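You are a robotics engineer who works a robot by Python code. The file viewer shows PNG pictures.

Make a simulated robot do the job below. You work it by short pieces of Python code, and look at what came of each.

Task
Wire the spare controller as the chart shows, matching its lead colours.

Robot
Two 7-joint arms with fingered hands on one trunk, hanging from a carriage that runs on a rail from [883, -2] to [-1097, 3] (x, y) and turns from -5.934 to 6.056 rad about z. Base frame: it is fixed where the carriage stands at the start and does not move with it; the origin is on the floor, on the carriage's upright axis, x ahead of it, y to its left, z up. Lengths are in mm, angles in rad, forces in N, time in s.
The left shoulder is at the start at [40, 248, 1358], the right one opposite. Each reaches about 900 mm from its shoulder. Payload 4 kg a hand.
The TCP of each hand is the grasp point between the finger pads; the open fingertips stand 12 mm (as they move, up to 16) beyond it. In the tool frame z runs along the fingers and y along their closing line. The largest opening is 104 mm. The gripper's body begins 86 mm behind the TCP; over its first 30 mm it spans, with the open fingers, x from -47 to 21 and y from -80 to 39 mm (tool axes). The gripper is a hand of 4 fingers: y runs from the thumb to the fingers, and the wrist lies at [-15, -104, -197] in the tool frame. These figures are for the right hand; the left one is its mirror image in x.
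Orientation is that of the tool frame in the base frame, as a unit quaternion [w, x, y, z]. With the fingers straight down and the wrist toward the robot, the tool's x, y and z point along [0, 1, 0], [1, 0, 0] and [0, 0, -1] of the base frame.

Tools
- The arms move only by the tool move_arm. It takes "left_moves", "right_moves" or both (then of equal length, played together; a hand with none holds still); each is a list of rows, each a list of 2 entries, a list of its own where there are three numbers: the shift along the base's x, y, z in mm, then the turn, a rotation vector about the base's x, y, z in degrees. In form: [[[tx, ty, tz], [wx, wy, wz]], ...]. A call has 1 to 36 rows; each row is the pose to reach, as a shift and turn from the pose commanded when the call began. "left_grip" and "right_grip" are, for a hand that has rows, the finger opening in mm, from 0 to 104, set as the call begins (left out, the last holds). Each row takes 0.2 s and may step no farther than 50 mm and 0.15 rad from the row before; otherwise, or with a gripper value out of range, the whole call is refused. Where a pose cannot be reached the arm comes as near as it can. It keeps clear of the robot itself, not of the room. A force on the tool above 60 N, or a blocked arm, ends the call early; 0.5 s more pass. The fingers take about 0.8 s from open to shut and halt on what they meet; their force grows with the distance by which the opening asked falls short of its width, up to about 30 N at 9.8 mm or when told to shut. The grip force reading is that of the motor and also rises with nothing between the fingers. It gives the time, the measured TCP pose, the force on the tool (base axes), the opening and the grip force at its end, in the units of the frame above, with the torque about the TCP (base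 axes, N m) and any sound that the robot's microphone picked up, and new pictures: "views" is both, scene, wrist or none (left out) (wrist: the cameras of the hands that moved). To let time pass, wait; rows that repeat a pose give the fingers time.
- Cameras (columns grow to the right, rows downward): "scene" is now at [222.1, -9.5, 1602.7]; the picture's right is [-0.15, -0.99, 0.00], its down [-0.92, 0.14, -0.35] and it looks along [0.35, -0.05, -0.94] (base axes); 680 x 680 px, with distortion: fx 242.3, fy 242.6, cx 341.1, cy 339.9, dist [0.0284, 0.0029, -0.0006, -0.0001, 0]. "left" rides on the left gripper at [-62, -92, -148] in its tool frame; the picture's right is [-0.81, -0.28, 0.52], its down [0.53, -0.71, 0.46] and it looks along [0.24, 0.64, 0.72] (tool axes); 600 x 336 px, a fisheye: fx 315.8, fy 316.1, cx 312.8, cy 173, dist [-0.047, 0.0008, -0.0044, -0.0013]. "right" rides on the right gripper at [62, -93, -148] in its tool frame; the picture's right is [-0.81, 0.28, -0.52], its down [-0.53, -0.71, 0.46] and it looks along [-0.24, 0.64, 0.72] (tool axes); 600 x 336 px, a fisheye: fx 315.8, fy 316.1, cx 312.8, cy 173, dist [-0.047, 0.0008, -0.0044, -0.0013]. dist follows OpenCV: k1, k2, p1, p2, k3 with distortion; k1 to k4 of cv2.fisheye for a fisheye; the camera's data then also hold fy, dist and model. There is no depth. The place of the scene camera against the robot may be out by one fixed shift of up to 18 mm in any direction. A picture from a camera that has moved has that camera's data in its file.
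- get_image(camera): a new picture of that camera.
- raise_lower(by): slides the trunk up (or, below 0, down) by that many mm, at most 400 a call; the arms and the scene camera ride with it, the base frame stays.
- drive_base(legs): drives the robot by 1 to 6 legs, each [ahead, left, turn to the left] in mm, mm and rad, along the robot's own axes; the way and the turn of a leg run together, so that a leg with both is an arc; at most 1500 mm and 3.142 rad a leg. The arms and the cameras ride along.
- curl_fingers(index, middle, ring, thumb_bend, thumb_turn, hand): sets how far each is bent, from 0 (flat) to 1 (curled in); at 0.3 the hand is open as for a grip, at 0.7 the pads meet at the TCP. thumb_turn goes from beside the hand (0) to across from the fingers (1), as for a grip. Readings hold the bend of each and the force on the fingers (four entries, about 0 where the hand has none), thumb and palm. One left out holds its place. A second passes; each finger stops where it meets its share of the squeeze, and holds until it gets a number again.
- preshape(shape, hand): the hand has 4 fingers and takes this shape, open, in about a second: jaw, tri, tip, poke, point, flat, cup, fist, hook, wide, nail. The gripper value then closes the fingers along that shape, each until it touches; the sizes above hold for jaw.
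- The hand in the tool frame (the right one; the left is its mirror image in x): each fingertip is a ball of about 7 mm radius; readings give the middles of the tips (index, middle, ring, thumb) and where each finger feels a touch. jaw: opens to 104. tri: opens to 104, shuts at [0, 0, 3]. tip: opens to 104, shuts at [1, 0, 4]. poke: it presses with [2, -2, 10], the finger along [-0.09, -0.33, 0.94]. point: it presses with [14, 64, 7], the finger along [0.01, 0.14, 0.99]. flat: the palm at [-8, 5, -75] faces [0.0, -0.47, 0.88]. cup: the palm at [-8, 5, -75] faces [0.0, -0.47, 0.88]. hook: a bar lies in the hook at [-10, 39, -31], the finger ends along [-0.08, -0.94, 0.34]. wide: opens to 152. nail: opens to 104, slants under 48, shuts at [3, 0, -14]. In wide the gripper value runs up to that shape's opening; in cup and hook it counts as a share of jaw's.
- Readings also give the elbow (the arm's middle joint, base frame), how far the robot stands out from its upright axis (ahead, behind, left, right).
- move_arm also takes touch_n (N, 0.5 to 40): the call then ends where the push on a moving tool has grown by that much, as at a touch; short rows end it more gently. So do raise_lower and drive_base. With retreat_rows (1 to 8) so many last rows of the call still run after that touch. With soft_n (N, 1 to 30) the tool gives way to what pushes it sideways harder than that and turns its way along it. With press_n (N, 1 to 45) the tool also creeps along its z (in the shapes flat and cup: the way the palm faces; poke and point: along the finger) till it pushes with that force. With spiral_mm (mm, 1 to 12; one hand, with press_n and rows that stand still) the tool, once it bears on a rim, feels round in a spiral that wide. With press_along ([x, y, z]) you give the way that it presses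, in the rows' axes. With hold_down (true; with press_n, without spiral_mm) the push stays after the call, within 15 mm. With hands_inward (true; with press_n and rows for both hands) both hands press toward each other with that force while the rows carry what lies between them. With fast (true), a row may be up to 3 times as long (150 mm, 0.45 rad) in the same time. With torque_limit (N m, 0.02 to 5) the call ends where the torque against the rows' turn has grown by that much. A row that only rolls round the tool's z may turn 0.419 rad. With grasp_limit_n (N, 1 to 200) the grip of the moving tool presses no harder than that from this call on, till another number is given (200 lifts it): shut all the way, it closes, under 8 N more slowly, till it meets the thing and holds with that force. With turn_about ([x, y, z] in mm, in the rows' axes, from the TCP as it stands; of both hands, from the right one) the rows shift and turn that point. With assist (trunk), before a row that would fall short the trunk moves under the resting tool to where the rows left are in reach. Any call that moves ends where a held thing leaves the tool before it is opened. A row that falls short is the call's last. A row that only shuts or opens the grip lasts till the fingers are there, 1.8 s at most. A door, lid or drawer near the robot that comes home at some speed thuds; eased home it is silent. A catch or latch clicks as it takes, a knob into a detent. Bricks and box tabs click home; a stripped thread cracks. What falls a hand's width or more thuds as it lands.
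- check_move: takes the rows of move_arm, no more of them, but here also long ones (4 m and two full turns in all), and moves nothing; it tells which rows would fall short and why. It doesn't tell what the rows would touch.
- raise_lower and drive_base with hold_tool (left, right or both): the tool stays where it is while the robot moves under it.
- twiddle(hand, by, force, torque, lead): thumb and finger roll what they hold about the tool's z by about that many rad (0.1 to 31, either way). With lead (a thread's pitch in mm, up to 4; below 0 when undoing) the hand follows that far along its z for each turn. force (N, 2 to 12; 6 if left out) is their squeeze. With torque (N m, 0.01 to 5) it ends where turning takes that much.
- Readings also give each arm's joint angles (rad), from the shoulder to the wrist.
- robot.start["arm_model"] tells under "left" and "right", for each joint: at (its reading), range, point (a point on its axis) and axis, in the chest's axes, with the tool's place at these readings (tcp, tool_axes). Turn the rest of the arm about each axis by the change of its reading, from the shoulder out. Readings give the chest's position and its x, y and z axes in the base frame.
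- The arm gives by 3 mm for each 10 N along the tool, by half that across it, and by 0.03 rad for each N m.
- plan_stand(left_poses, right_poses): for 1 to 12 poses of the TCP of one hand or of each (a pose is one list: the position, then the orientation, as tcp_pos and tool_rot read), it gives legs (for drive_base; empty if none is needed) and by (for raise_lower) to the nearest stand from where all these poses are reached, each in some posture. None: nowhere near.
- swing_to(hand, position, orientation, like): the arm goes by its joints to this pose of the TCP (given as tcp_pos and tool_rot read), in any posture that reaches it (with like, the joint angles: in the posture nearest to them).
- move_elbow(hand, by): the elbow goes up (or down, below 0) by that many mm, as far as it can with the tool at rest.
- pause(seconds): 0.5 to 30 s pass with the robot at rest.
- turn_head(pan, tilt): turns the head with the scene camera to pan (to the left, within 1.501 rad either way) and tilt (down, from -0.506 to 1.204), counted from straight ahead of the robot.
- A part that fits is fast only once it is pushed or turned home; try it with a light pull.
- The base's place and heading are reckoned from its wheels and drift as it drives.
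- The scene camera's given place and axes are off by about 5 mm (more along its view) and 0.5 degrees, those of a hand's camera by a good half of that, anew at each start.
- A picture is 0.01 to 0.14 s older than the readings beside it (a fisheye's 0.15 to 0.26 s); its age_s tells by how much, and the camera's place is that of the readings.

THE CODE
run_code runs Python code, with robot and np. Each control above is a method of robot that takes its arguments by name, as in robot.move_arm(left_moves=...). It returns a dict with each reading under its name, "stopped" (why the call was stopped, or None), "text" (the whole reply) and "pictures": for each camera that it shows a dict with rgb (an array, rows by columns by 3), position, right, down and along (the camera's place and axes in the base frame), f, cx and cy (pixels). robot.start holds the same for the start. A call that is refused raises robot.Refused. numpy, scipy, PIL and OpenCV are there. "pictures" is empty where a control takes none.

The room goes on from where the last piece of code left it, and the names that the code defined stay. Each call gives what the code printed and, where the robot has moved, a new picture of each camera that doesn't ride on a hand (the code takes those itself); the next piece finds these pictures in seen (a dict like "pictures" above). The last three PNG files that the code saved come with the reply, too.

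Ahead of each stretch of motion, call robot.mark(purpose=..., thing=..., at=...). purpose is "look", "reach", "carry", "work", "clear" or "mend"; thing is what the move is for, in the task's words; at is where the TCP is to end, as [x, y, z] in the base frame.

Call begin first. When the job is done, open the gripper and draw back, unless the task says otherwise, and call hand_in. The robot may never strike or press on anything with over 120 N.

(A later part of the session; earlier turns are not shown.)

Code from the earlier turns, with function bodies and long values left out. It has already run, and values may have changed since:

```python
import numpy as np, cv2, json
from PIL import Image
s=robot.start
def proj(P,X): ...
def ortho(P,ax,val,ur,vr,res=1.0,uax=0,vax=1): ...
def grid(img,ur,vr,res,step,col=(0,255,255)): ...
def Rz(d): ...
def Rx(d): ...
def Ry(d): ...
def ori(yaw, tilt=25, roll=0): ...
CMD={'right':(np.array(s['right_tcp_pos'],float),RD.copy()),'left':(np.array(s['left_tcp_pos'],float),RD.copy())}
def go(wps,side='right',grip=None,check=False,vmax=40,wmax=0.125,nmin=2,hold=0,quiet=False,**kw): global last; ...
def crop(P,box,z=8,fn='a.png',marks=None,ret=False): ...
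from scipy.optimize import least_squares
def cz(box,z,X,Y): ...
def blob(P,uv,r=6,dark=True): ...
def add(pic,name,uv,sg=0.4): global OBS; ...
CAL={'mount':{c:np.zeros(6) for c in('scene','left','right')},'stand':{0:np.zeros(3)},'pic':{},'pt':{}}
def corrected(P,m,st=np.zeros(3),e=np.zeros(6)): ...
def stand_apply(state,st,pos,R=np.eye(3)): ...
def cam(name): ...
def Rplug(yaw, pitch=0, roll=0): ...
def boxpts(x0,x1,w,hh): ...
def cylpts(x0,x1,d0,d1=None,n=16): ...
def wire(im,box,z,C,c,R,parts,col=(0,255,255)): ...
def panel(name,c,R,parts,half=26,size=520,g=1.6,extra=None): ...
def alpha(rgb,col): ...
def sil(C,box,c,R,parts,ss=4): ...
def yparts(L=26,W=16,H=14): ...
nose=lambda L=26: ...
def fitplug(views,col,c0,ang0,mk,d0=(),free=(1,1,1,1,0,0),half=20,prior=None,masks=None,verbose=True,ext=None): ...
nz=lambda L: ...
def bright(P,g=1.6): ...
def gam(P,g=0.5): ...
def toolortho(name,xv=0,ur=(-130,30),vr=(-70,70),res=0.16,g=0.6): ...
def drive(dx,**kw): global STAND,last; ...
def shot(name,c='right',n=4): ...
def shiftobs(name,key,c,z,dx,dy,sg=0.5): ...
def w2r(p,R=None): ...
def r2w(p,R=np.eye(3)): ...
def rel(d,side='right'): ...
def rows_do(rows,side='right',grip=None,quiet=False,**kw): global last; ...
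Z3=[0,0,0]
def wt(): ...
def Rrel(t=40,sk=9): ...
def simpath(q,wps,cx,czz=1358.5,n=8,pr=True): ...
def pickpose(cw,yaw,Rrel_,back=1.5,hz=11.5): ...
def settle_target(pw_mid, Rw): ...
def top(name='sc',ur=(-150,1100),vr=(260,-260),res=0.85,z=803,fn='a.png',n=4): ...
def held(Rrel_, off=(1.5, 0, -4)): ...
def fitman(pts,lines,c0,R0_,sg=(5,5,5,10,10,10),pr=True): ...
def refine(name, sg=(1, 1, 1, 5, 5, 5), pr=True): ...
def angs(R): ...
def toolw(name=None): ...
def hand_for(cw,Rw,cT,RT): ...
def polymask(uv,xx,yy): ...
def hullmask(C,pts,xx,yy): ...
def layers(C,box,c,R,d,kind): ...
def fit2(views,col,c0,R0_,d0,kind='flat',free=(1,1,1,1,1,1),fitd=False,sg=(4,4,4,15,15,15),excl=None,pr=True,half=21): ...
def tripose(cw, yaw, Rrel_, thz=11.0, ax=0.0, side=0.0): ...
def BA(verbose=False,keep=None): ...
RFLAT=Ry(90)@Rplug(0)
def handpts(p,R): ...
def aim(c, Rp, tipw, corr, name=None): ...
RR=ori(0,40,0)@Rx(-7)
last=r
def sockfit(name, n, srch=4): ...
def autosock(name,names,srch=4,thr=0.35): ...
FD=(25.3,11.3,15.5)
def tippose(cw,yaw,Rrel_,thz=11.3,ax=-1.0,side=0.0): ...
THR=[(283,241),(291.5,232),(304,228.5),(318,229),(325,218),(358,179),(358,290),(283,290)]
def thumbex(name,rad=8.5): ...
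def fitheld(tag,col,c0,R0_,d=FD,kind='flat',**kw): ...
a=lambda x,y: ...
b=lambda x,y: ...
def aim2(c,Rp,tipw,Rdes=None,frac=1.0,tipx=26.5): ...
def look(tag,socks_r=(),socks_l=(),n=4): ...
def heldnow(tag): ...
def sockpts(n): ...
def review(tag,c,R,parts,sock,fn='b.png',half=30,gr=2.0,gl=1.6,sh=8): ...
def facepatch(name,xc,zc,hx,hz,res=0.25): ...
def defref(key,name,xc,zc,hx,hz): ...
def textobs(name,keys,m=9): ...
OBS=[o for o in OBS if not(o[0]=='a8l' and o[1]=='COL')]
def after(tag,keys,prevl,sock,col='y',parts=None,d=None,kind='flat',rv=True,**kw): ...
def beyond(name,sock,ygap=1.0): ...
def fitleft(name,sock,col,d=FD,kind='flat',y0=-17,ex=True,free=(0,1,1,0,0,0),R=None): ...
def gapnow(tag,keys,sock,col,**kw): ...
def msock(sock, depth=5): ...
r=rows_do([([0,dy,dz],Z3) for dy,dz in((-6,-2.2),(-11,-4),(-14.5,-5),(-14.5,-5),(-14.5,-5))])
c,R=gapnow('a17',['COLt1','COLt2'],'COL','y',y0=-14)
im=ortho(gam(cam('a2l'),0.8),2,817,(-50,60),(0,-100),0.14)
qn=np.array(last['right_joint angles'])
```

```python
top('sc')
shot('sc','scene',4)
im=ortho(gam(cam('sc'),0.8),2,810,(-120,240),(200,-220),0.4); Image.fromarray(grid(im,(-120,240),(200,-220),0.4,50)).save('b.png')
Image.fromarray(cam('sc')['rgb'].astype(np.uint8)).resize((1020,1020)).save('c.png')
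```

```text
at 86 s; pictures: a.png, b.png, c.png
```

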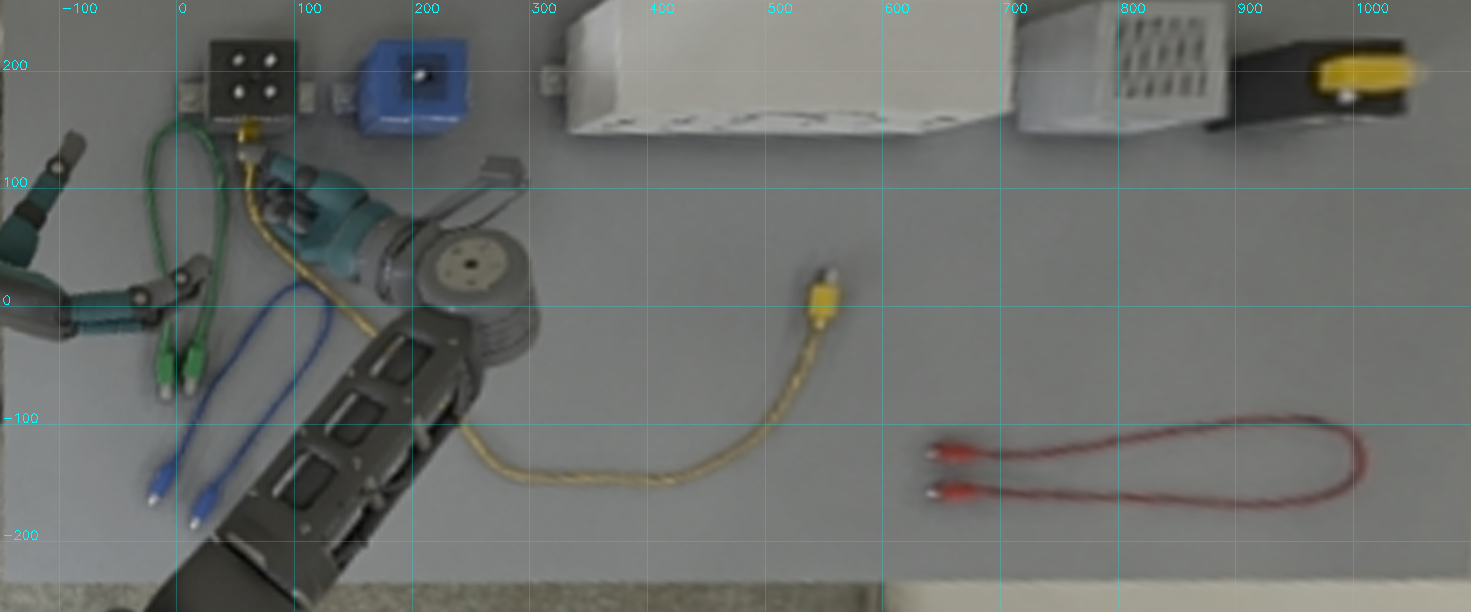

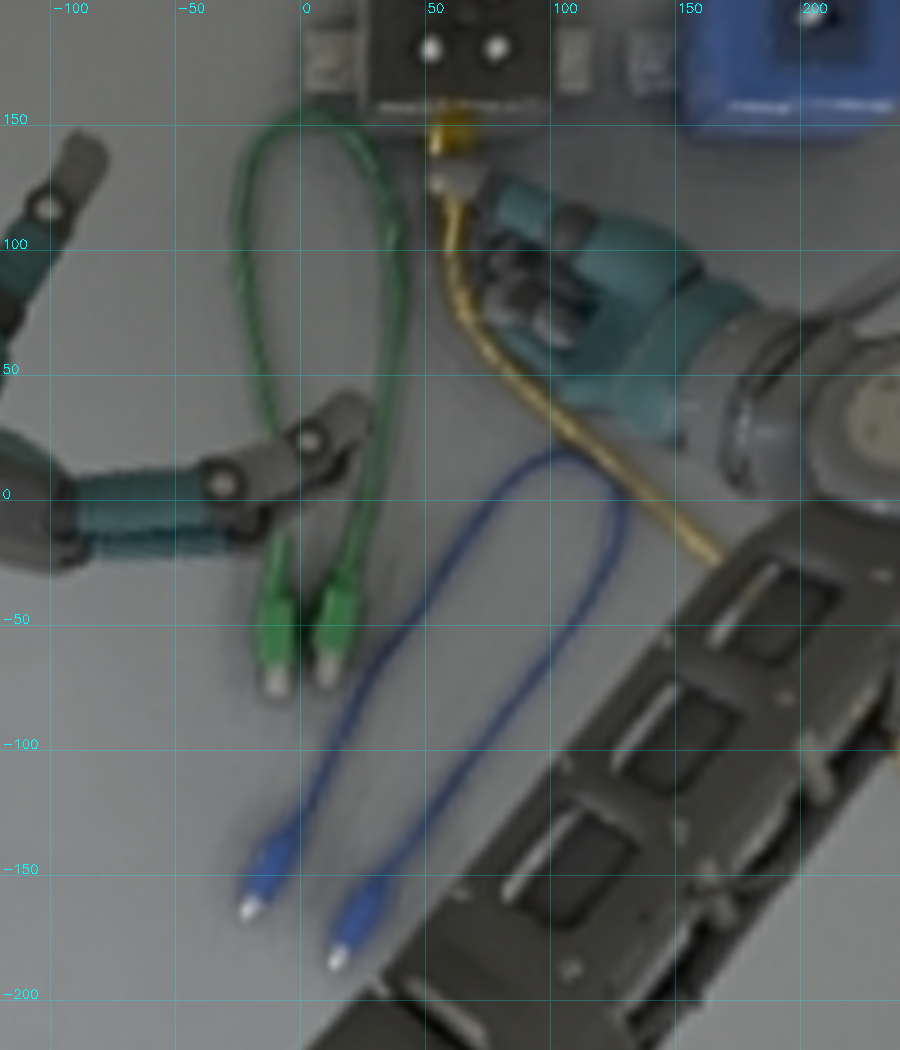

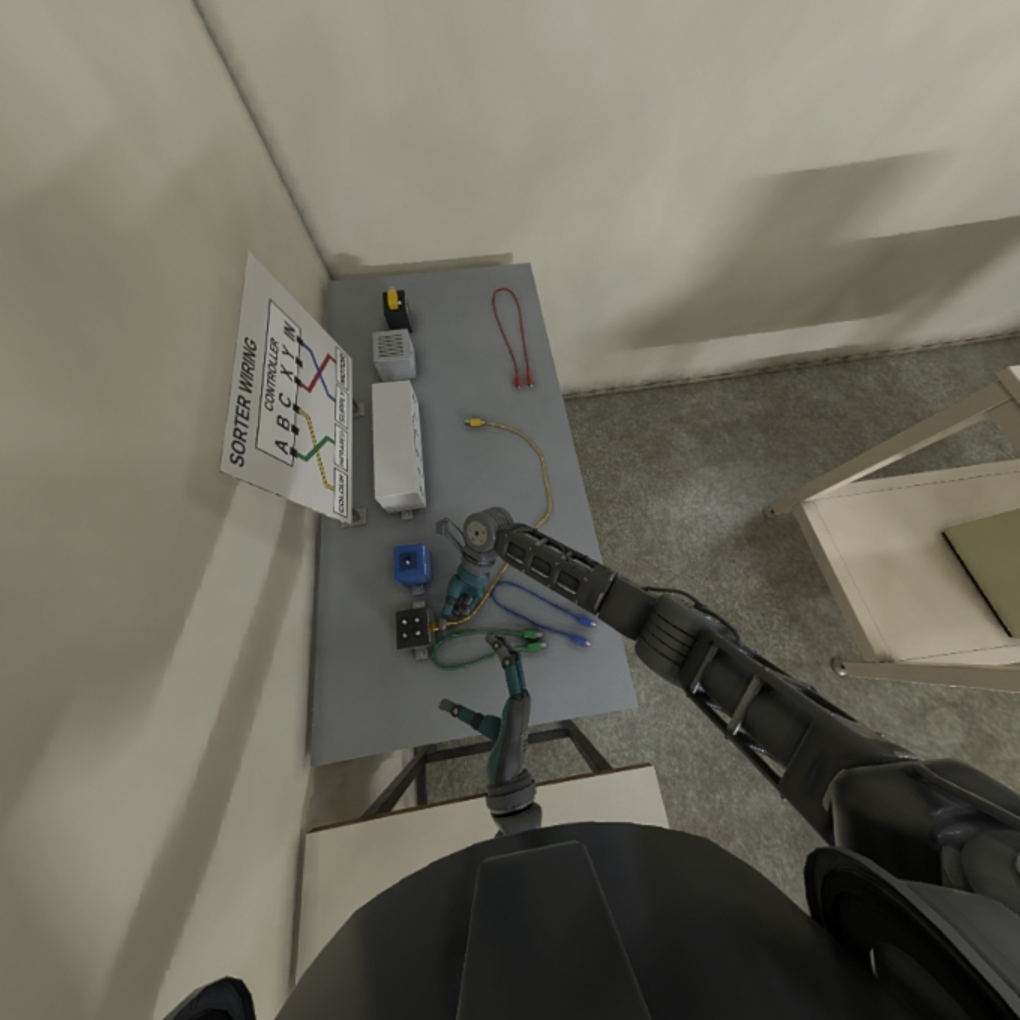

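```python
cGa,RGa,_=fit2(['sc'],'g',np.array([-9,-51,810.3]),Rplug(180),FD,free=(1,1,0,0,0,1),half=16)
cGb,RGb,_=fit2(['sc'],'g',np.array([15,-48,810.3]),Rplug(170),FD,free=(1,1,0,0,0,1),half=16)
print(angs(RGa),angs(RGb))
Image.fromarray(np.hstack([panel('sc',cGa,RGa,yparts(25.3,11.3,15.5),half=45,size=600,g=1.3),panel('sc',cGb,RGb,yparts(25.3,11.3,15.5),half=45,size=600,g=1.3)])).save('a.png')
RR34=ori(0,34,0)@Rx(-7)
q=np.array(last['right_joint angles'])
print('before drive'); q1=simpath(q,[((104,117,841),CMD['right'][1]),((135,70,890),Rz(20)@Ry(62)@RR34)],-230.3)
for cx in(-295,-310):
    dx=cx+230.3; print(cx)
    q2=simpath(q1,[((125+dx,15,900),Rz(75)@Ry(25)@RR34),((25,-15,875),Rz(140)@RR34),((-8,-22,845),Rz(180)@RR34),((-8,-47,812),Rz(180)@RR34)],cx)
print('rolled at A'); 
q3=simpath(q2,[((-5,-45,850),Rz(178)@RR34),((20,-40,890),Rz(140)@RR34),((50,0,900),Rz(70)@Ry(30)@RR34),((10,50,880),Rz(15)@Ry(75)@RR34),((-10,90,845),Ry(90)@RR34),((-10,125,838),Ry(90)@RR34)],-310)
print([ (j['range']) for j in robot.start['arm_model']['right']['joints']] if 'joints' in robot.start['arm_model']['right'] else robot.start['arm_model']['right'])
```

```text
c [ -9.49 -51.42 810.3 ] moved [-0.49 -0.42  0.    0.    0.    1.09] dims (25.3, 11.3, 15.5) cost 1.0
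c [ 15.08 -47.22 810.3 ] moved [0.08 0.78 0.   0.   0.   0.48] dims (25.3, 11.3, 15.5) cost 0.6
[-178.9    0.    90. ] [170.5   0.   90. ]
before drive
err 0.000 q [ 0.56 -0.02 -0.98  0.89  1.26 -1.52  1.25] el [ 228. -216. 1094.] wr [477.  -1. 967.]
err 0.000 q [ 0.63  0.19 -1.07  1.35  1.1  -1.49  1.04] el [ 242. -284. 1105.] wr [ 467.  -15. 1070.]
-295
err 0.000 q [ 0.62  0.38 -1.09  1.55  1.26 -1.34 -0.08] el [ 233. -343. 1113.] wr [ 452.  -68. 1084.]
err 0.000 q [ 0.74  0.12 -1.24  1.06  1.57 -1.8  -1.3 ] el [ 266. -259. 1124.] wr [ 492.   -9. 1018.]
err 0.000 q [ 0.78 -0.07 -1.55  0.96  1.39 -1.98 -1.72] el [ 266. -194. 1130.] wr [415.  93. 988.]
err 0.000 q [ 0.75 -0.05 -1.58  0.91  1.36 -1.92 -1.79] el [ 260. -202. 1123.] wr [415.  68. 955.]
-310
err 0.000 q [ 0.62  0.38 -1.09  1.55  1.26 -1.34 -0.08] el [ 233. -343. 1113.] wr [ 452.  -68. 1084.]
err 0.000 q [ 0.77  0.09 -1.23  0.98  1.57 -1.81 -1.34] el [ 273. -249. 1131.] wr [ 507.   -9. 1018.]
err 0.000 q [ 0.81 -0.1  -1.57  0.89  1.41 -1.97 -1.76] el [ 271. -185. 1138.] wr [430.  93. 988.]
err 0.000 q [ 0.78 -0.08 -1.6   0.83  1.38 -1.92 -1.84] el [ 265. -191. 1130.] wr [430.  68. 955.]
rolled at A
err 0.000 q [ 0.81 -0.01 -1.54  0.99  1.43 -1.98 -1.73] el [ 276. -214. 1136.] wr [437.  65. 993.]
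err 0.000 q [ 0.77  0.2  -1.26  1.13  1.62 -1.82 -1.3 ] el [ 273. -283. 1133.] wr [ 502.  -34. 1033.]
err 0.000 q [ 0.69  0.43 -1.18  1.56  1.29 -1.32  0.06] el [ 245. -357. 1129.] wr [ 455.  -76. 1088.]
err 0.000 q [ 0.63  0.27 -1.17  1.37  1.28 -1.51  1.18] el [ 238. -307. 1107.] wr [ 452.  -34. 1041.]
err 0.000 q [ 0.54  0.16 -1.12  1.15  1.37 -1.46  1.32] el [ 218. -272. 1087.] wr [443. -25. 973.]
err 0.000 q [ 0.56  0.05 -1.14  1.02  1.36 -1.43  1.31] el [ 224. -237. 1090.] wr [443.  10. 966.]
{'at': [0.69674, 0.8697, -0.75189, 1.88077, 0.66131, -1.30306, 0.74246], 'range': [[-1.15192, 2.96706], [-0.40143, 2.56563], [-2.56563, 2.56563], [0.03491, 2.51327], [-2.86234, 2.86234], [-2.00713, 2.00713], [-3.00197, 3.00197]], 'point': [[40.0, -176.5, 0.0], [40.0, -248.3, 0.0], [80.3, -322.6, -48.1], [201.8, -482.7, -158.4], [304.1, -427.5, -148.0], [477.6, -271.5, -96.3], [510.7, -271.5, -140.3]], 'axis': [[0.0, -1.0, 0.0], [-0.767, 0.0, -0.6417], [0.4139, -0.7641, -0.4948], [0.1657, -0.4712, 0.8663], [0.7262, 0.6526, 0.216], [0.5405, -0.7362, 0.4072], [0.6018, 0.0001, -0.7986]], 'slides': [False, False, False, False, False, False, False], 'tcp': [582.1, -256.5, -293.6], 'tool_axes': [[-0.0008, 1.0, -0.0004], [1.0, 0.0008, 0.0], [0.0, -0.0004, -1.0]]}
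at 86 s; pictures: a.png
```

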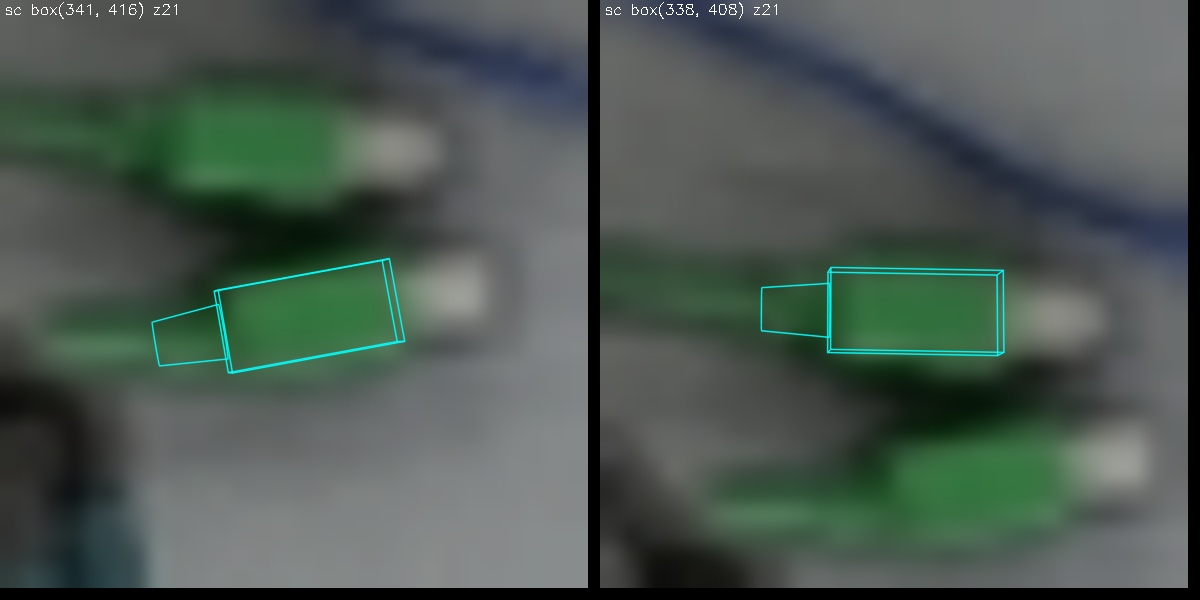

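```python
robot.mark(purpose='clear',thing='yellow lead, plug in COLOUR',at=[135,70,890])
RR30=ori(0,30,0)@Rx(-7)
p0,R0c=CMD['right']
r=rows_do([[(0,2.5,0.5),(0,0,0)],[(0,3,0.5),(0,0,0)],[(0,3,0.5),(0,0,0)]],grip=22,quiet=True)
print(last['right_contact_force'],last['right_grip_width'],last['right_finger forces'],wt().round(1))
r=go([(p0+[18,1,0.5],R0c),(p0+[42,-6,4],R0c),((135,70,890),Rz(20)@Ry(62)@RR30)],vmax=25)
look('c1',(),('COL','INF'))
top('sc')
save=globals()['save']
Image.fromarray(np.hstack([bright(cam('c1r'),1.5)['rgb'] if isinstance(bright(cam('c1r'),1.5),dict) else bright(cam('c1r'),1.5),cam('c1l')['rgb']]).astype(np.uint8)).save('b.png')
```

```text
[0.3, 1.0, 2.9] 22.6 [3.4, 0.0, 0.0, 0.0, 0.0, 0.0] [[ 65.5 124.4 819.6]
 [100.4  90.2 846.4]
 [ 95.6  71.6 851.2]
 [ 63.9 127.5 856.4]]
time 89.6
stopped None
right_tcp_pos [135.2, 67.2, 889.3]
right_tool_rot [-0.43, 0.613, 0.618, -0.241]
right_contact_force [-0.8, 0.1, -0.1]
right_ft_torque [0.01, 0.0, 0.03]
right_grip_width 19.1
right_gripper_force 0.1
right_bend [0.6, 0.93, 0.95, 0.62, 1.0]
right_finger forces [0.1, 0.0, 0.1, 0.0, 0.0, 0.1]
right_fingertips [[-0.3, 18.8, 4.6], [-7.7, -3.2, -46.6], [-25.8, -7.4, -54.6], [-0.1, -19.1, 3.1]]
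right_joint angles [0.66, 0.176, -1.103, 1.326, 1.093, -1.515, 1.004]
right_elbow [21.3, -275.1, 1108.1]
chest position [-230.3, -0.4, 1359.0]
robot x, y, heading [-231.3, -0.3, 0.0]
stands out [533.0, 296.0, 354.0, 357.0]
* right joints allow a turn about the tool's z of [1.222, -1.745]
cmd [135.  70. 890.] rot err deg [ 0.04 -0.23 -0.17]
c1l: COL [ 0.1 -0.1] q0.35 ; INF [0.6 0.5] q0.04 ; 
c1l pic err [-0.78  0.36 -0.13  0.56 -1.59 -2.77] res px [ 0.2  0.2 -0.2 -0.2]
at 90 s; pictures: scene, a.png, b.png
```

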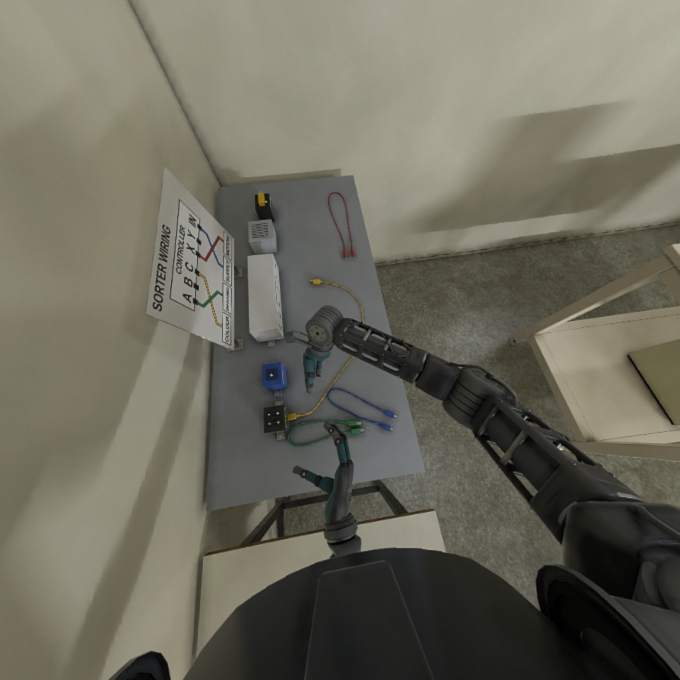

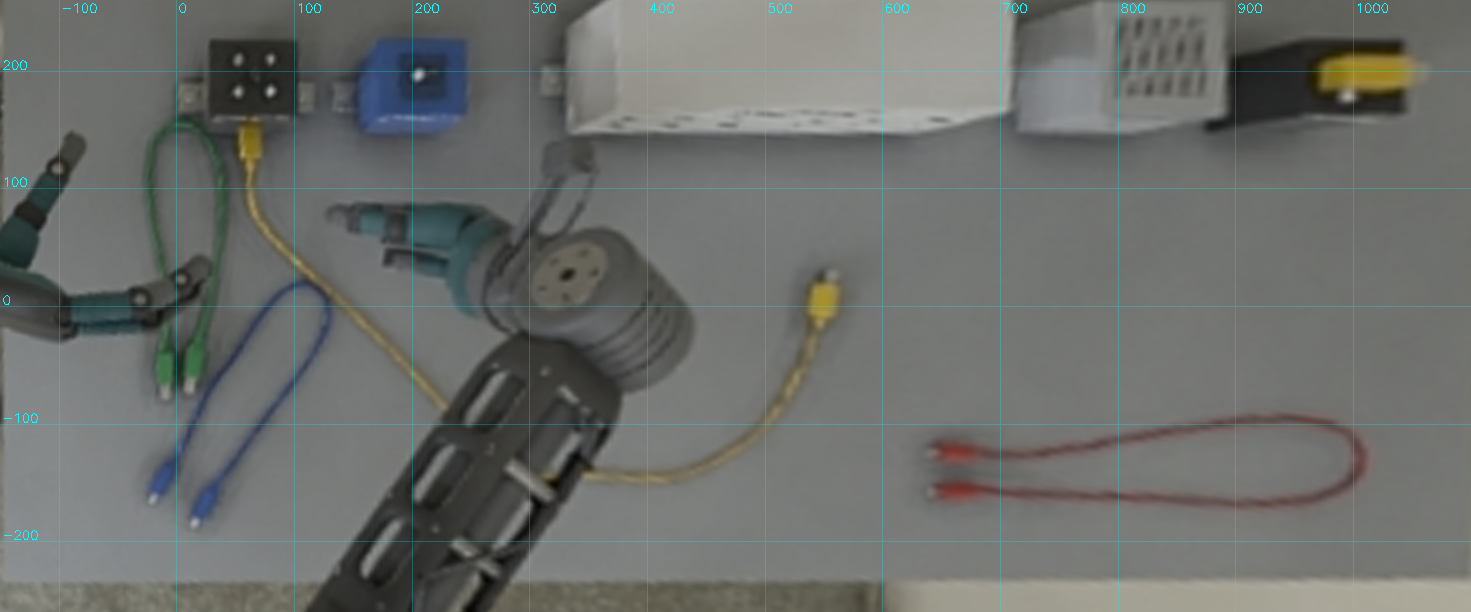

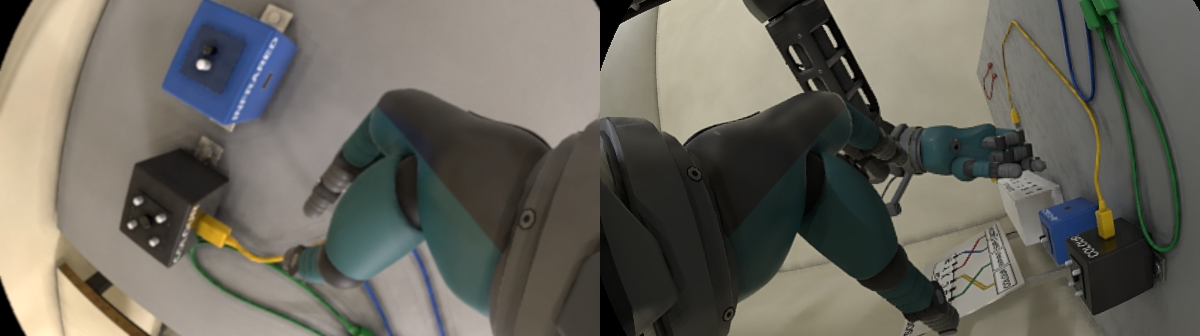

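```python
OBS=[o for o in OBS if not(o[0]=='c1l' and o[1]=='COL')]; CAL['pic'].pop('c1l',None)
robot.mark(purpose='reach',thing='green lead, first plug',at=[-9,-47,812])
drive(-75)
look('g0',(),())
shot('sc','scene',4); autosock('g0r',('INF',),5); autosock('g0l',('INF','A'),3); textobs('g0l',['COLt1','COLt2','INFt1','INFt2'])
BA()
pg,Rg=tippose(cGa,181,RR30,thz=12.0,ax=-3.0,side=0)
print(pg)
hov=pg+[0,24,24]
wps=[((50,15,900),Rz(75)@Ry(25)@RR30),((22,-12,872),Rz(140)@RR30),(hov,Rg)]
c=go(wps,check=True)
```

```text
time 90.9
stopped None
right_tcp_pos [60.4, 68.5, 889.1]
right_tool_rot [-0.431, 0.612, 0.617, -0.242]
right_contact_force [0.1, -0.7, -0.3]
right_ft_torque [0.02, 0.01, -0.01]
right_grip_width 19.1
right_gripper_force 0.0
right_bend [0.6, 0.93, 0.95, 0.62, 1.0]
right_finger forces [0.1, 0.1, 0.0, 0.1, 0.0, 0.0]
right_fingertips [[-0.3, 18.8, 4.6], [-7.7, -3.2, -46.6], [-25.8, -7.4, -54.6], [-0.1, -19.1, 3.1]]
right_joint angles [0.66, 0.176, -1.101, 1.326, 1.093, -1.517, 1.004]
right_elbow [-55.9, -275.6, 1111.7]
chest position [-305.1, 0.3, 1358.8]
robot x, y, heading [-303.9, -0.5, -0.002]
stands out [532.0, 297.0, 353.0, 357.0]
g0r: INF out; 
g0l: INF [1.  0.4] q0.06 ; A [0.6 0.9] q0.08 ; 
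g0l COLt1 [-4.5  0.  -0. ] ncc 0.68 REJ; g0l COLt2 [-4.5  0.  -0. ] ncc 0.65 REJ; g0l INFt1 [-1.75  0.   -0.5 ] ncc 0.70 ; g0l INFt2 [-3.5  0.  -0.5] ncc 0.72 ; 
cost 54.7 mount {'scene': array([-0.95,  0.11, -3.37,  1.23, -0.45, -2.03]), 'left': array([ 0.88,  1.04, -4.14,  0.15, -3.04,  1.69]), 'right': array([ 1.91,  2.54,  1.89, -0.45,  0.61,  2.9 ])} stand [ 2.72  0.78 -2.04]
{'A': array([357.77, 143.69, 838.16]), 'B': array([402.72, 143.62, 838.17]), 'C': array([447.69, 143.56, 838.2 ]), 'X': array([507.62, 143.55, 838.21]), 'Y': array([552.59, 143.66, 838.1 ]), 'IN': array([604.51, 143.69, 838.18]), 'INF': array([192.35, 143.77, 837.94]), 'SUP': array([762.56, 143.66, 838.3 ]), 'COL': array([ 62.35, 143.71, 837.92])}
[-11.48 -46.53 815.37]
25 rows: every row is in reach
right fingertips at the last pose, as now bent (base frame): [[-31.0, -25.0, 837.0], [-4.0, 7.0, 876.0], [1.0, 26.0, 874.0], [7.0, -25.0, 835.0]]
at 91 s; pictures: scene
```

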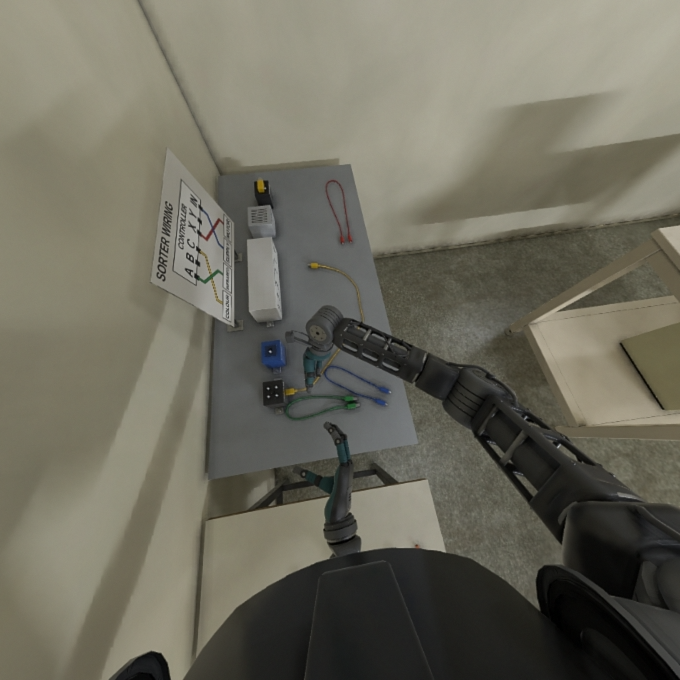

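```python
r=go(wps,grip=13,hold=1)
look('g1',(),('INF','A'))
shot('sc','scene',4)
ca,Ra,_=fit2(['g1r'],'g',cGa,RGa,FD,free=(1,1,0,0,0,1),half=16,excl={'g1r':[THR]})
print(angs(Ra))
Image.fromarray(np.hstack([panel('g1r',cGa,RGa,yparts(25.3,11.3,15.5),half=50,size=700,g=1.5,extra=wt()[[0,3]]),panel('g1l',cGa,RGa,yparts(25.3,11.3,15.5),half=50,size=700,g=1.5,extra=wt()[[0,3]])])).save('a.png')
Image.fromarray(np.hstack([cam('g1r')['rgb'],cam('g1l')['rgb']]).astype(np.uint8)).save('b.png')
```

```text
time 96.3
stopped None
right_tcp_pos [-11.9, -22.0, 839.3]
right_tool_rot [-0.224, -0.677, 0.687, -0.142]
right_contact_force [0.1, 0.6, 1.1]
right_ft_torque [-0.03, 0.02, 0.0]
right_grip_width 12.5
right_gripper_force 0.1
right_bend [0.65, 0.93, 0.95, 0.65, 1.0]
right_finger forces [0.0, 0.0, 0.0, 0.1, 0.0, 0.0]
right_fingertips [[0.9, 12.6, 4.6], [-9.2, -3.2, -46.2], [-25.8, -7.4, -54.6], [-0.4, -14.6, 2.7]]
right_joint angles [0.841, -0.052, -1.644, 0.981, 1.497, -1.888, -1.78]
right_elbow [-25.6, -201.0, 1142.6]
chest position [-304.8, 0.2, 1359.3]
robot x, y, heading [-304.3, -0.5, -0.002]
stands out [478.0, 296.0, 353.0, 307.0]
* right joints allow a turn about the tool's z of [2.094, -1.047]
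cmd [-11.48 -22.53 839.37] rot err deg [ 0.02  0.15 -0.12]
g1l: INF [-1. -0.] q0.09 ; A [-1.   0.3] q0.13 ; 
g1l pic err [-0.14  0.3  -0.07  0.58  3.1  -0.29] res px [ 0.   0.1  0.  -0.1]
c [ -1.94 -50.16 810.3 ] moved [7.56 1.26 0.   0.   0.   0.11] dims (25.3, 11.3, 15.5) cost 5.6
[-178.8    0.    90. ]
at 96 s; pictures: scene, a.png, b.png
```

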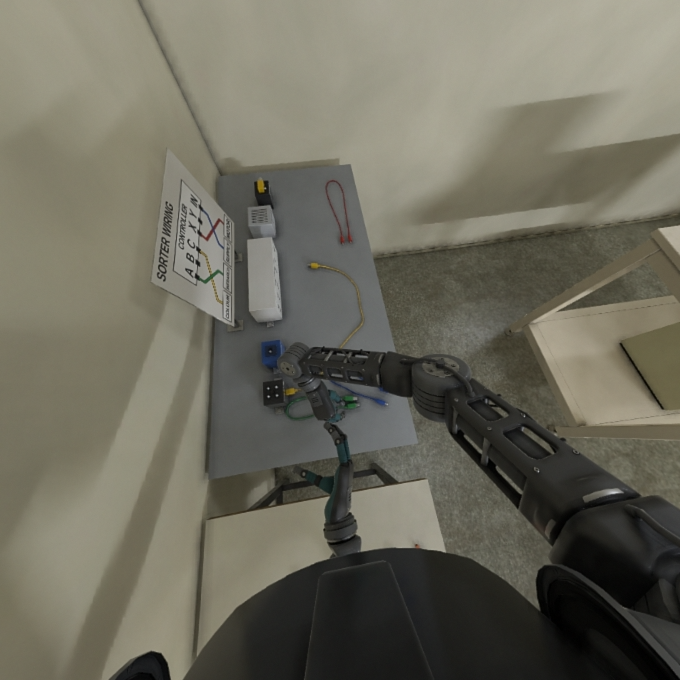

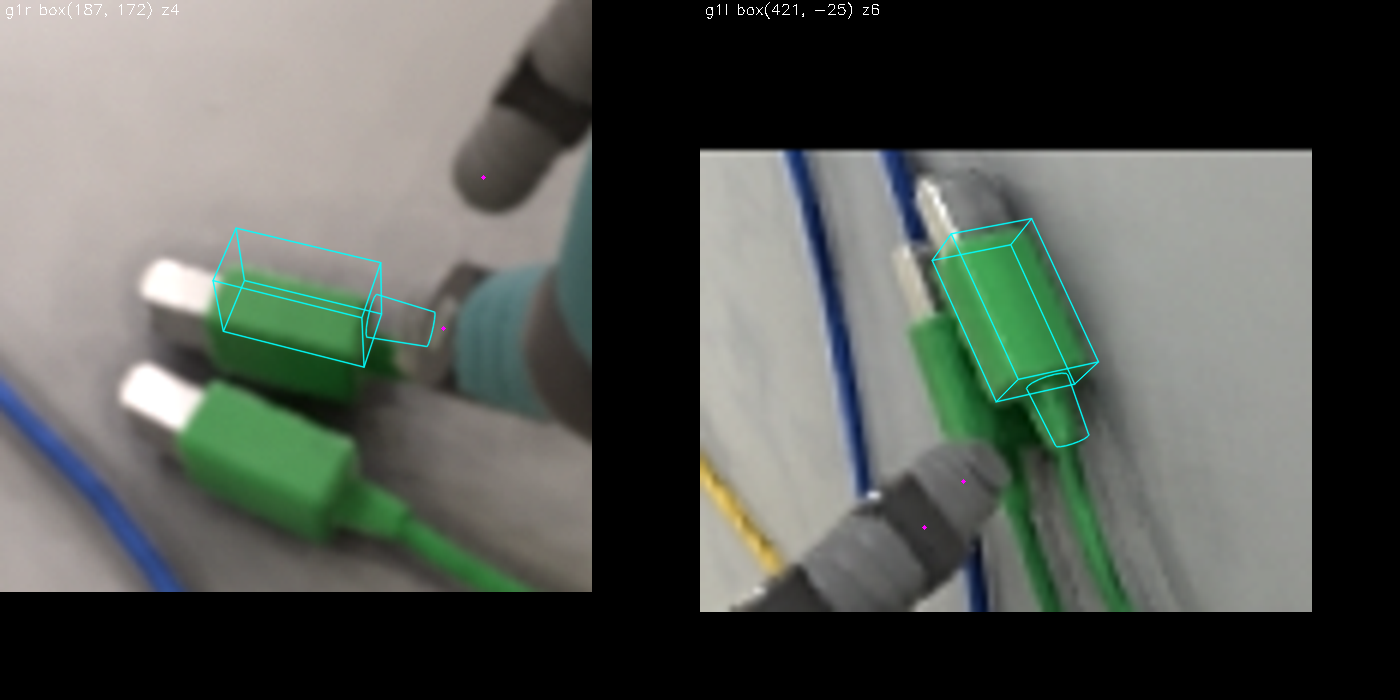

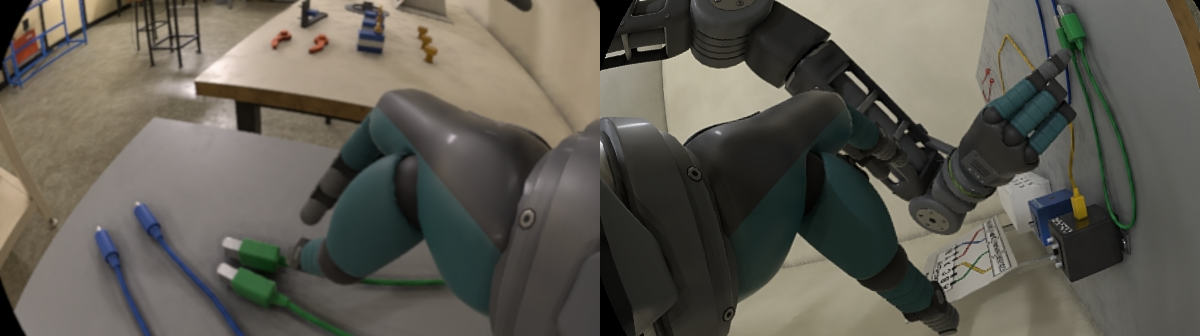

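```python
c1,R1,_=fit2(['sc'],'g',cGa,RGa,FD,free=(1,1,0,0,0,1),half=16)
c2,R2,_=fit2(['sc'],'g',cGb,RGb,FD,free=(1,1,0,0,0,1),half=16)
T=wt(); print(T)
Image.fromarray(np.hstack([panel('sc',cGa,RGa,yparts(25.3,11.3,15.5),half=60,size=700,g=1.3,extra=T),panel('sc',np.array([63,130,838.]),RFLAT,yparts(25.3,11.3,15.5),half=60,size=700,g=1.3,extra=np.array([CAL['pt'][k] for k in('COL','INF')]))])).save('a.png')
box=(205,215,305,315); im=crop(bright(cam('g1r'),1.6),box,10,ret=True)
for i in range(0,100,10):
    cv2.putText(im,str(box[0]+i),(i*10,12),0,0.45,(255,255,0),1); cv2.putText(im,str(box[1]+i),(0,i*10+10),0,0.45,(255,255,0),1)
Image.fromarray(im).save('b.png')
```

```text
c [ -7.97 -51.53 810.3 ] moved [ 1.52 -0.11  0.    0.    0.    0.18] dims (25.3, 11.3, 15.5) cost 1.4
c [ 16.15 -47.07 810.3 ] moved [ 1.08  0.15  0.    0.    0.   -0.29] dims (25.3, 11.3, 15.5) cost 0.8
[[-22.26 -24.31 837.16]
 [ -0.8    9.01 874.06]
 [  4.1   27.37 872.53]
 [  4.95 -23.48 835.2 ]]
at 96 s; pictures: a.png, b.png
```

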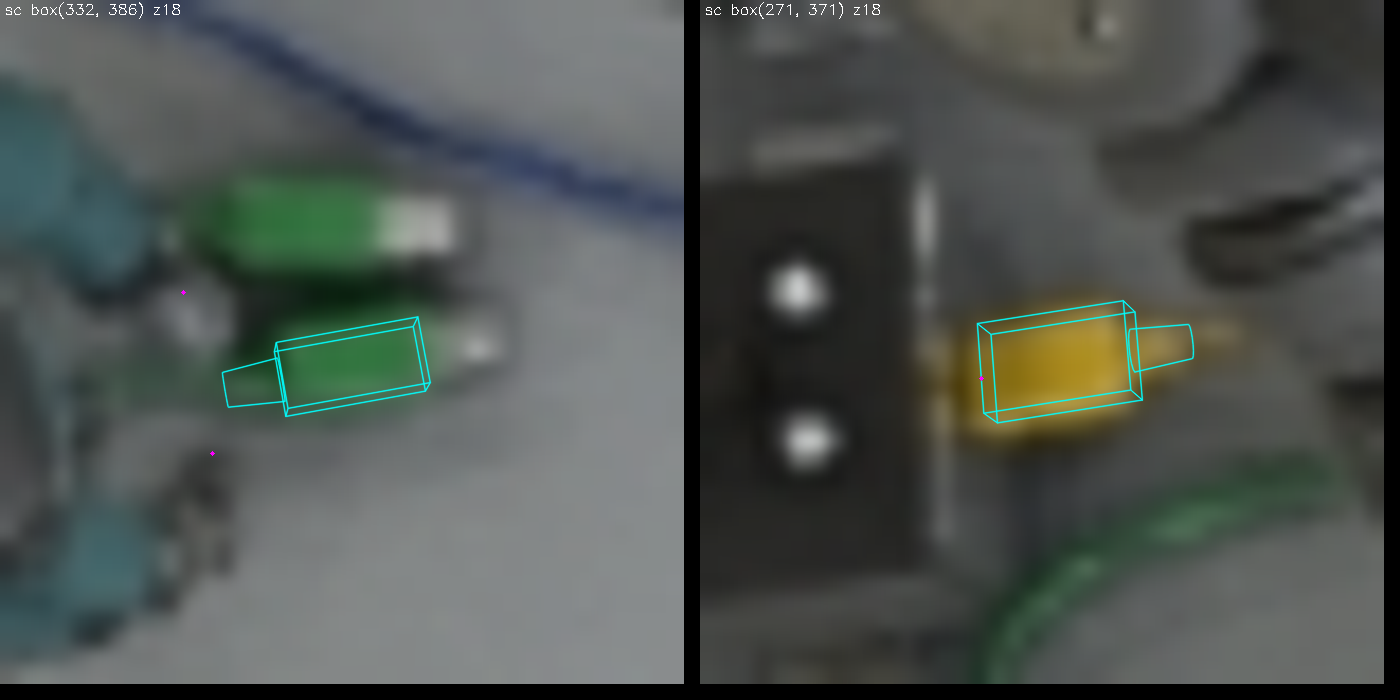

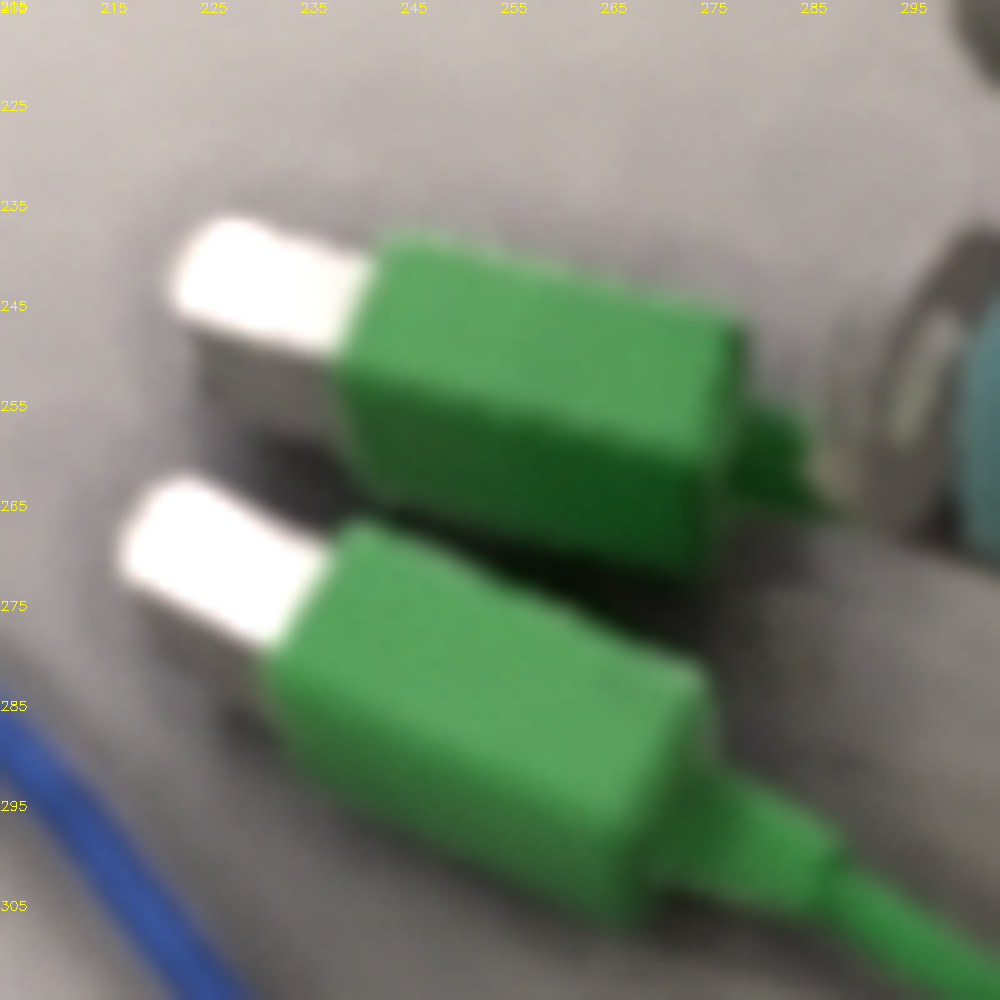

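```python
def pp(box,z,xy): return np.array([box[0]+(xy[0]+.5)/z-.5,box[1]+(xy[1]+.5)/z-.5])
T=wt()
uv_sc=pp((332,386),18,(195,314)); uv_l=pp((421,-25),6,(972-700,474))
car,Rar,_=fit2(['g1r'],'g',ca,Ra,FD,free=(1,1,1,0,0,1),half=15,excl={'g1r':[THR,[(200,260),(240,265),(280,279),(310,290),(310,330),(200,330)]]},sg=(8,8,8,15,15,15))
cbr,Rbr,_=fit2(['g1r'],'g',cGb+[7,1,0],RGb,FD,free=(1,1,1,0,0,1),half=20,excl={'g1r':[THR,[(200,260),(240,265),(280,277),(310,280),(310,200),(200,200)]]},sg=(8,8,8,15,15,15))
print(angs(Rar),angs(Rbr))
cal_,_,_=fit2(['g1l'],'g',cGa,RGa,FD,free=(1,1,0,0,0,0),half=12)
Cr,Cl,Cs=cam('g1r'),cam('g1l'),cam('sc')
def f(x):
    d=x[:3]; a=np.r_[x[3:5],810.3]
    return np.r_[(proj(Cs,T[3]+d)[0]-uv_sc)/0.4,(proj(Cs,a)[0]-proj(Cs,c1)[0])/0.2,(proj(Cl,T[0]+d)[0]-uv_l)/1.0,(proj(Cl,a)[0]-proj(Cl,cal_)[0])/1.0,(proj(Cr,a-d)[0]-proj(Cr,car)[0])/1.0,(np.linalg.norm(a-d-Cr['position'])-np.linalg.norm(car-Cr['position']))/4,d/4]
o=least_squares(f,np.r_[0,0,0,c1[:2]]); print(o.x,np.round(o.fun,1))
Image.fromarray(np.hstack([panel('g1r',car,Rar,yparts(25.3,11.3,15.5),half=30,size=700,g=1.5),panel('g1l',T[0]+o.x[:3],RGa,None,half=25,size=700,g=1.5,extra=np.vstack([T[0]+o.x[:3]+7*(np.cos(t)*Cl['right']+np.sin(t)*Cl['down']) for t in np.linspace(0,6.3,24)]))])).save('a.png')
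```

```text
c [ -5.77 -52.16 803.95] moved [-3.84 -2.   -6.35  0.    0.   -0.21] dims (25.3, 11.3, 15.5) cost 1.6
c [ 21.39 -45.93 809.77] moved [-0.68  0.29 -0.53  0.    0.   -0.52] dims (25.3, 11.3, 15.5) cost 4.0
code36:21: RuntimeWarning: invalid value encountered in arcsin
  return np.round([yaw,pit,np.degrees(np.arcsin(u[2]))],1)
[-179.    0.   nan] [170.   0.  90.]
c [ -3.36 -51.68 810.3 ] moved [ 6.14 -0.26  0.    0.    0.    0.  ] dims (25.3, 11.3, 15.5) cost 7.8
[ -4.53  -0.47   0.83  -7.5  -51.31] [-0.8  0.5 -0.5 -0.7 -0.9 -0.4  1.5 -1.1 -0.  -0.5 -1.6 -1.1 -0.1  0.2]
at 96 s; pictures: a.png
```

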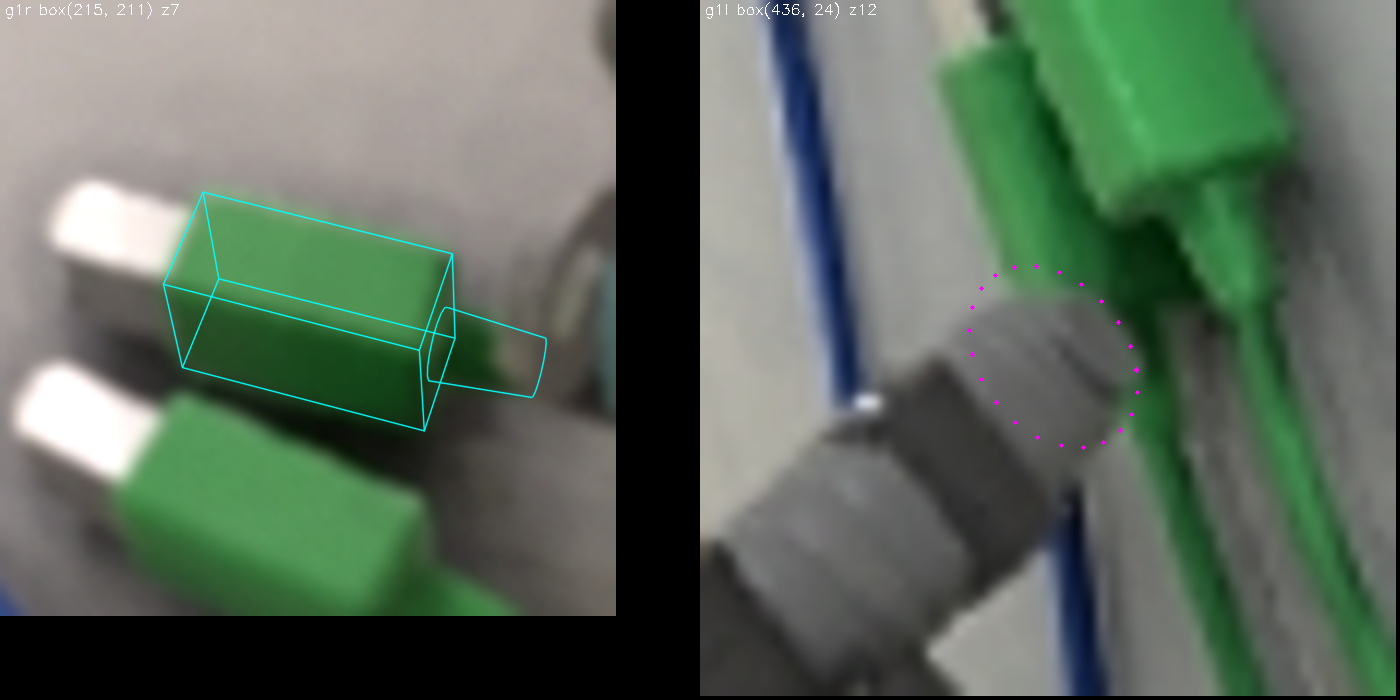

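```python
cpick=np.array([-4.0,-51.0,810])
pg,Rg=tippose(cpick,180.5,RR30,thz=9.5,ax=-3.0)
print(pg)
r=go([(pg+[0,15,8],Rg),(pg+[0,1,5.5],Rg),(pg,Rg)],grip=16,vmax=5,touch_n=2.2)
print(wt())
look('g2')
Image.fromarray(np.hstack([panel('g2r',cpick,RGa,None,half=40,size=700,g=1.5,extra=wt()[[0,3]]),panel('g2l',cGa,RGa,None,half=40,size=700,g=1.5,extra=wt()[[0,3]])])).save('a.png')
```

```text
[ -5.94 -46.1  812.87]
time 99.1
stopped stopped in row 10 (right hand): the force on the tool changed by as much as was asked; the commanded pose now lies on the row's line, as far along as the tool got
right_tcp_pos [-5.7, -46.8, 814.0]
right_tool_rot [-0.224, -0.673, 0.691, -0.141]
right_contact_force [0.8, 0.1, 0.7]
right_ft_torque [0.0, 0.04, 0.0]
right_grip_width 16.7
right_gripper_force 0.0
right_bend [0.64, 0.93, 0.95, 0.63, 1.0]
right_finger forces [0.0, 0.0, 0.0, 0.0, 0.4, 0.0]
right_fingertips [[1.0, 14.7, 3.5], [-9.2, -3.2, -46.2], [-25.8, -7.4, -54.6], [-0.5, -16.5, 3.0]]
right_joint angles [0.819, -0.026, -1.653, 0.932, 1.468, -1.857, -1.845]
right_elbow [-32.1, -207.6, 1135.2]
chest position [-304.7, 0.1, 1359.3]
robot x, y, heading [-304.3, -0.5, -0.002]
stands out [486.0, 296.0, 353.0, 306.0]
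* right_touch [None, None, None, [-4.9, -17.1, 10.9]]
* right joints allow a turn about the tool's z of [2.094, -1.222]
* stopped in row 10 (right hand) the force on the tool changed by as much as was asked; the commanded pose now lies on the row's line, as far along as the tool got
cmd [ -5.94 -46.1  812.87] rot err deg [ 0.06  0.06 -0.27]
[[-18.09 -48.39 813.06]
 [  5.64 -15.93 848.8 ]
 [ 10.76   2.38 847.29]
 [ 12.94 -48.62 809.41]]
at 99 s; pictures: scene, a.png
```

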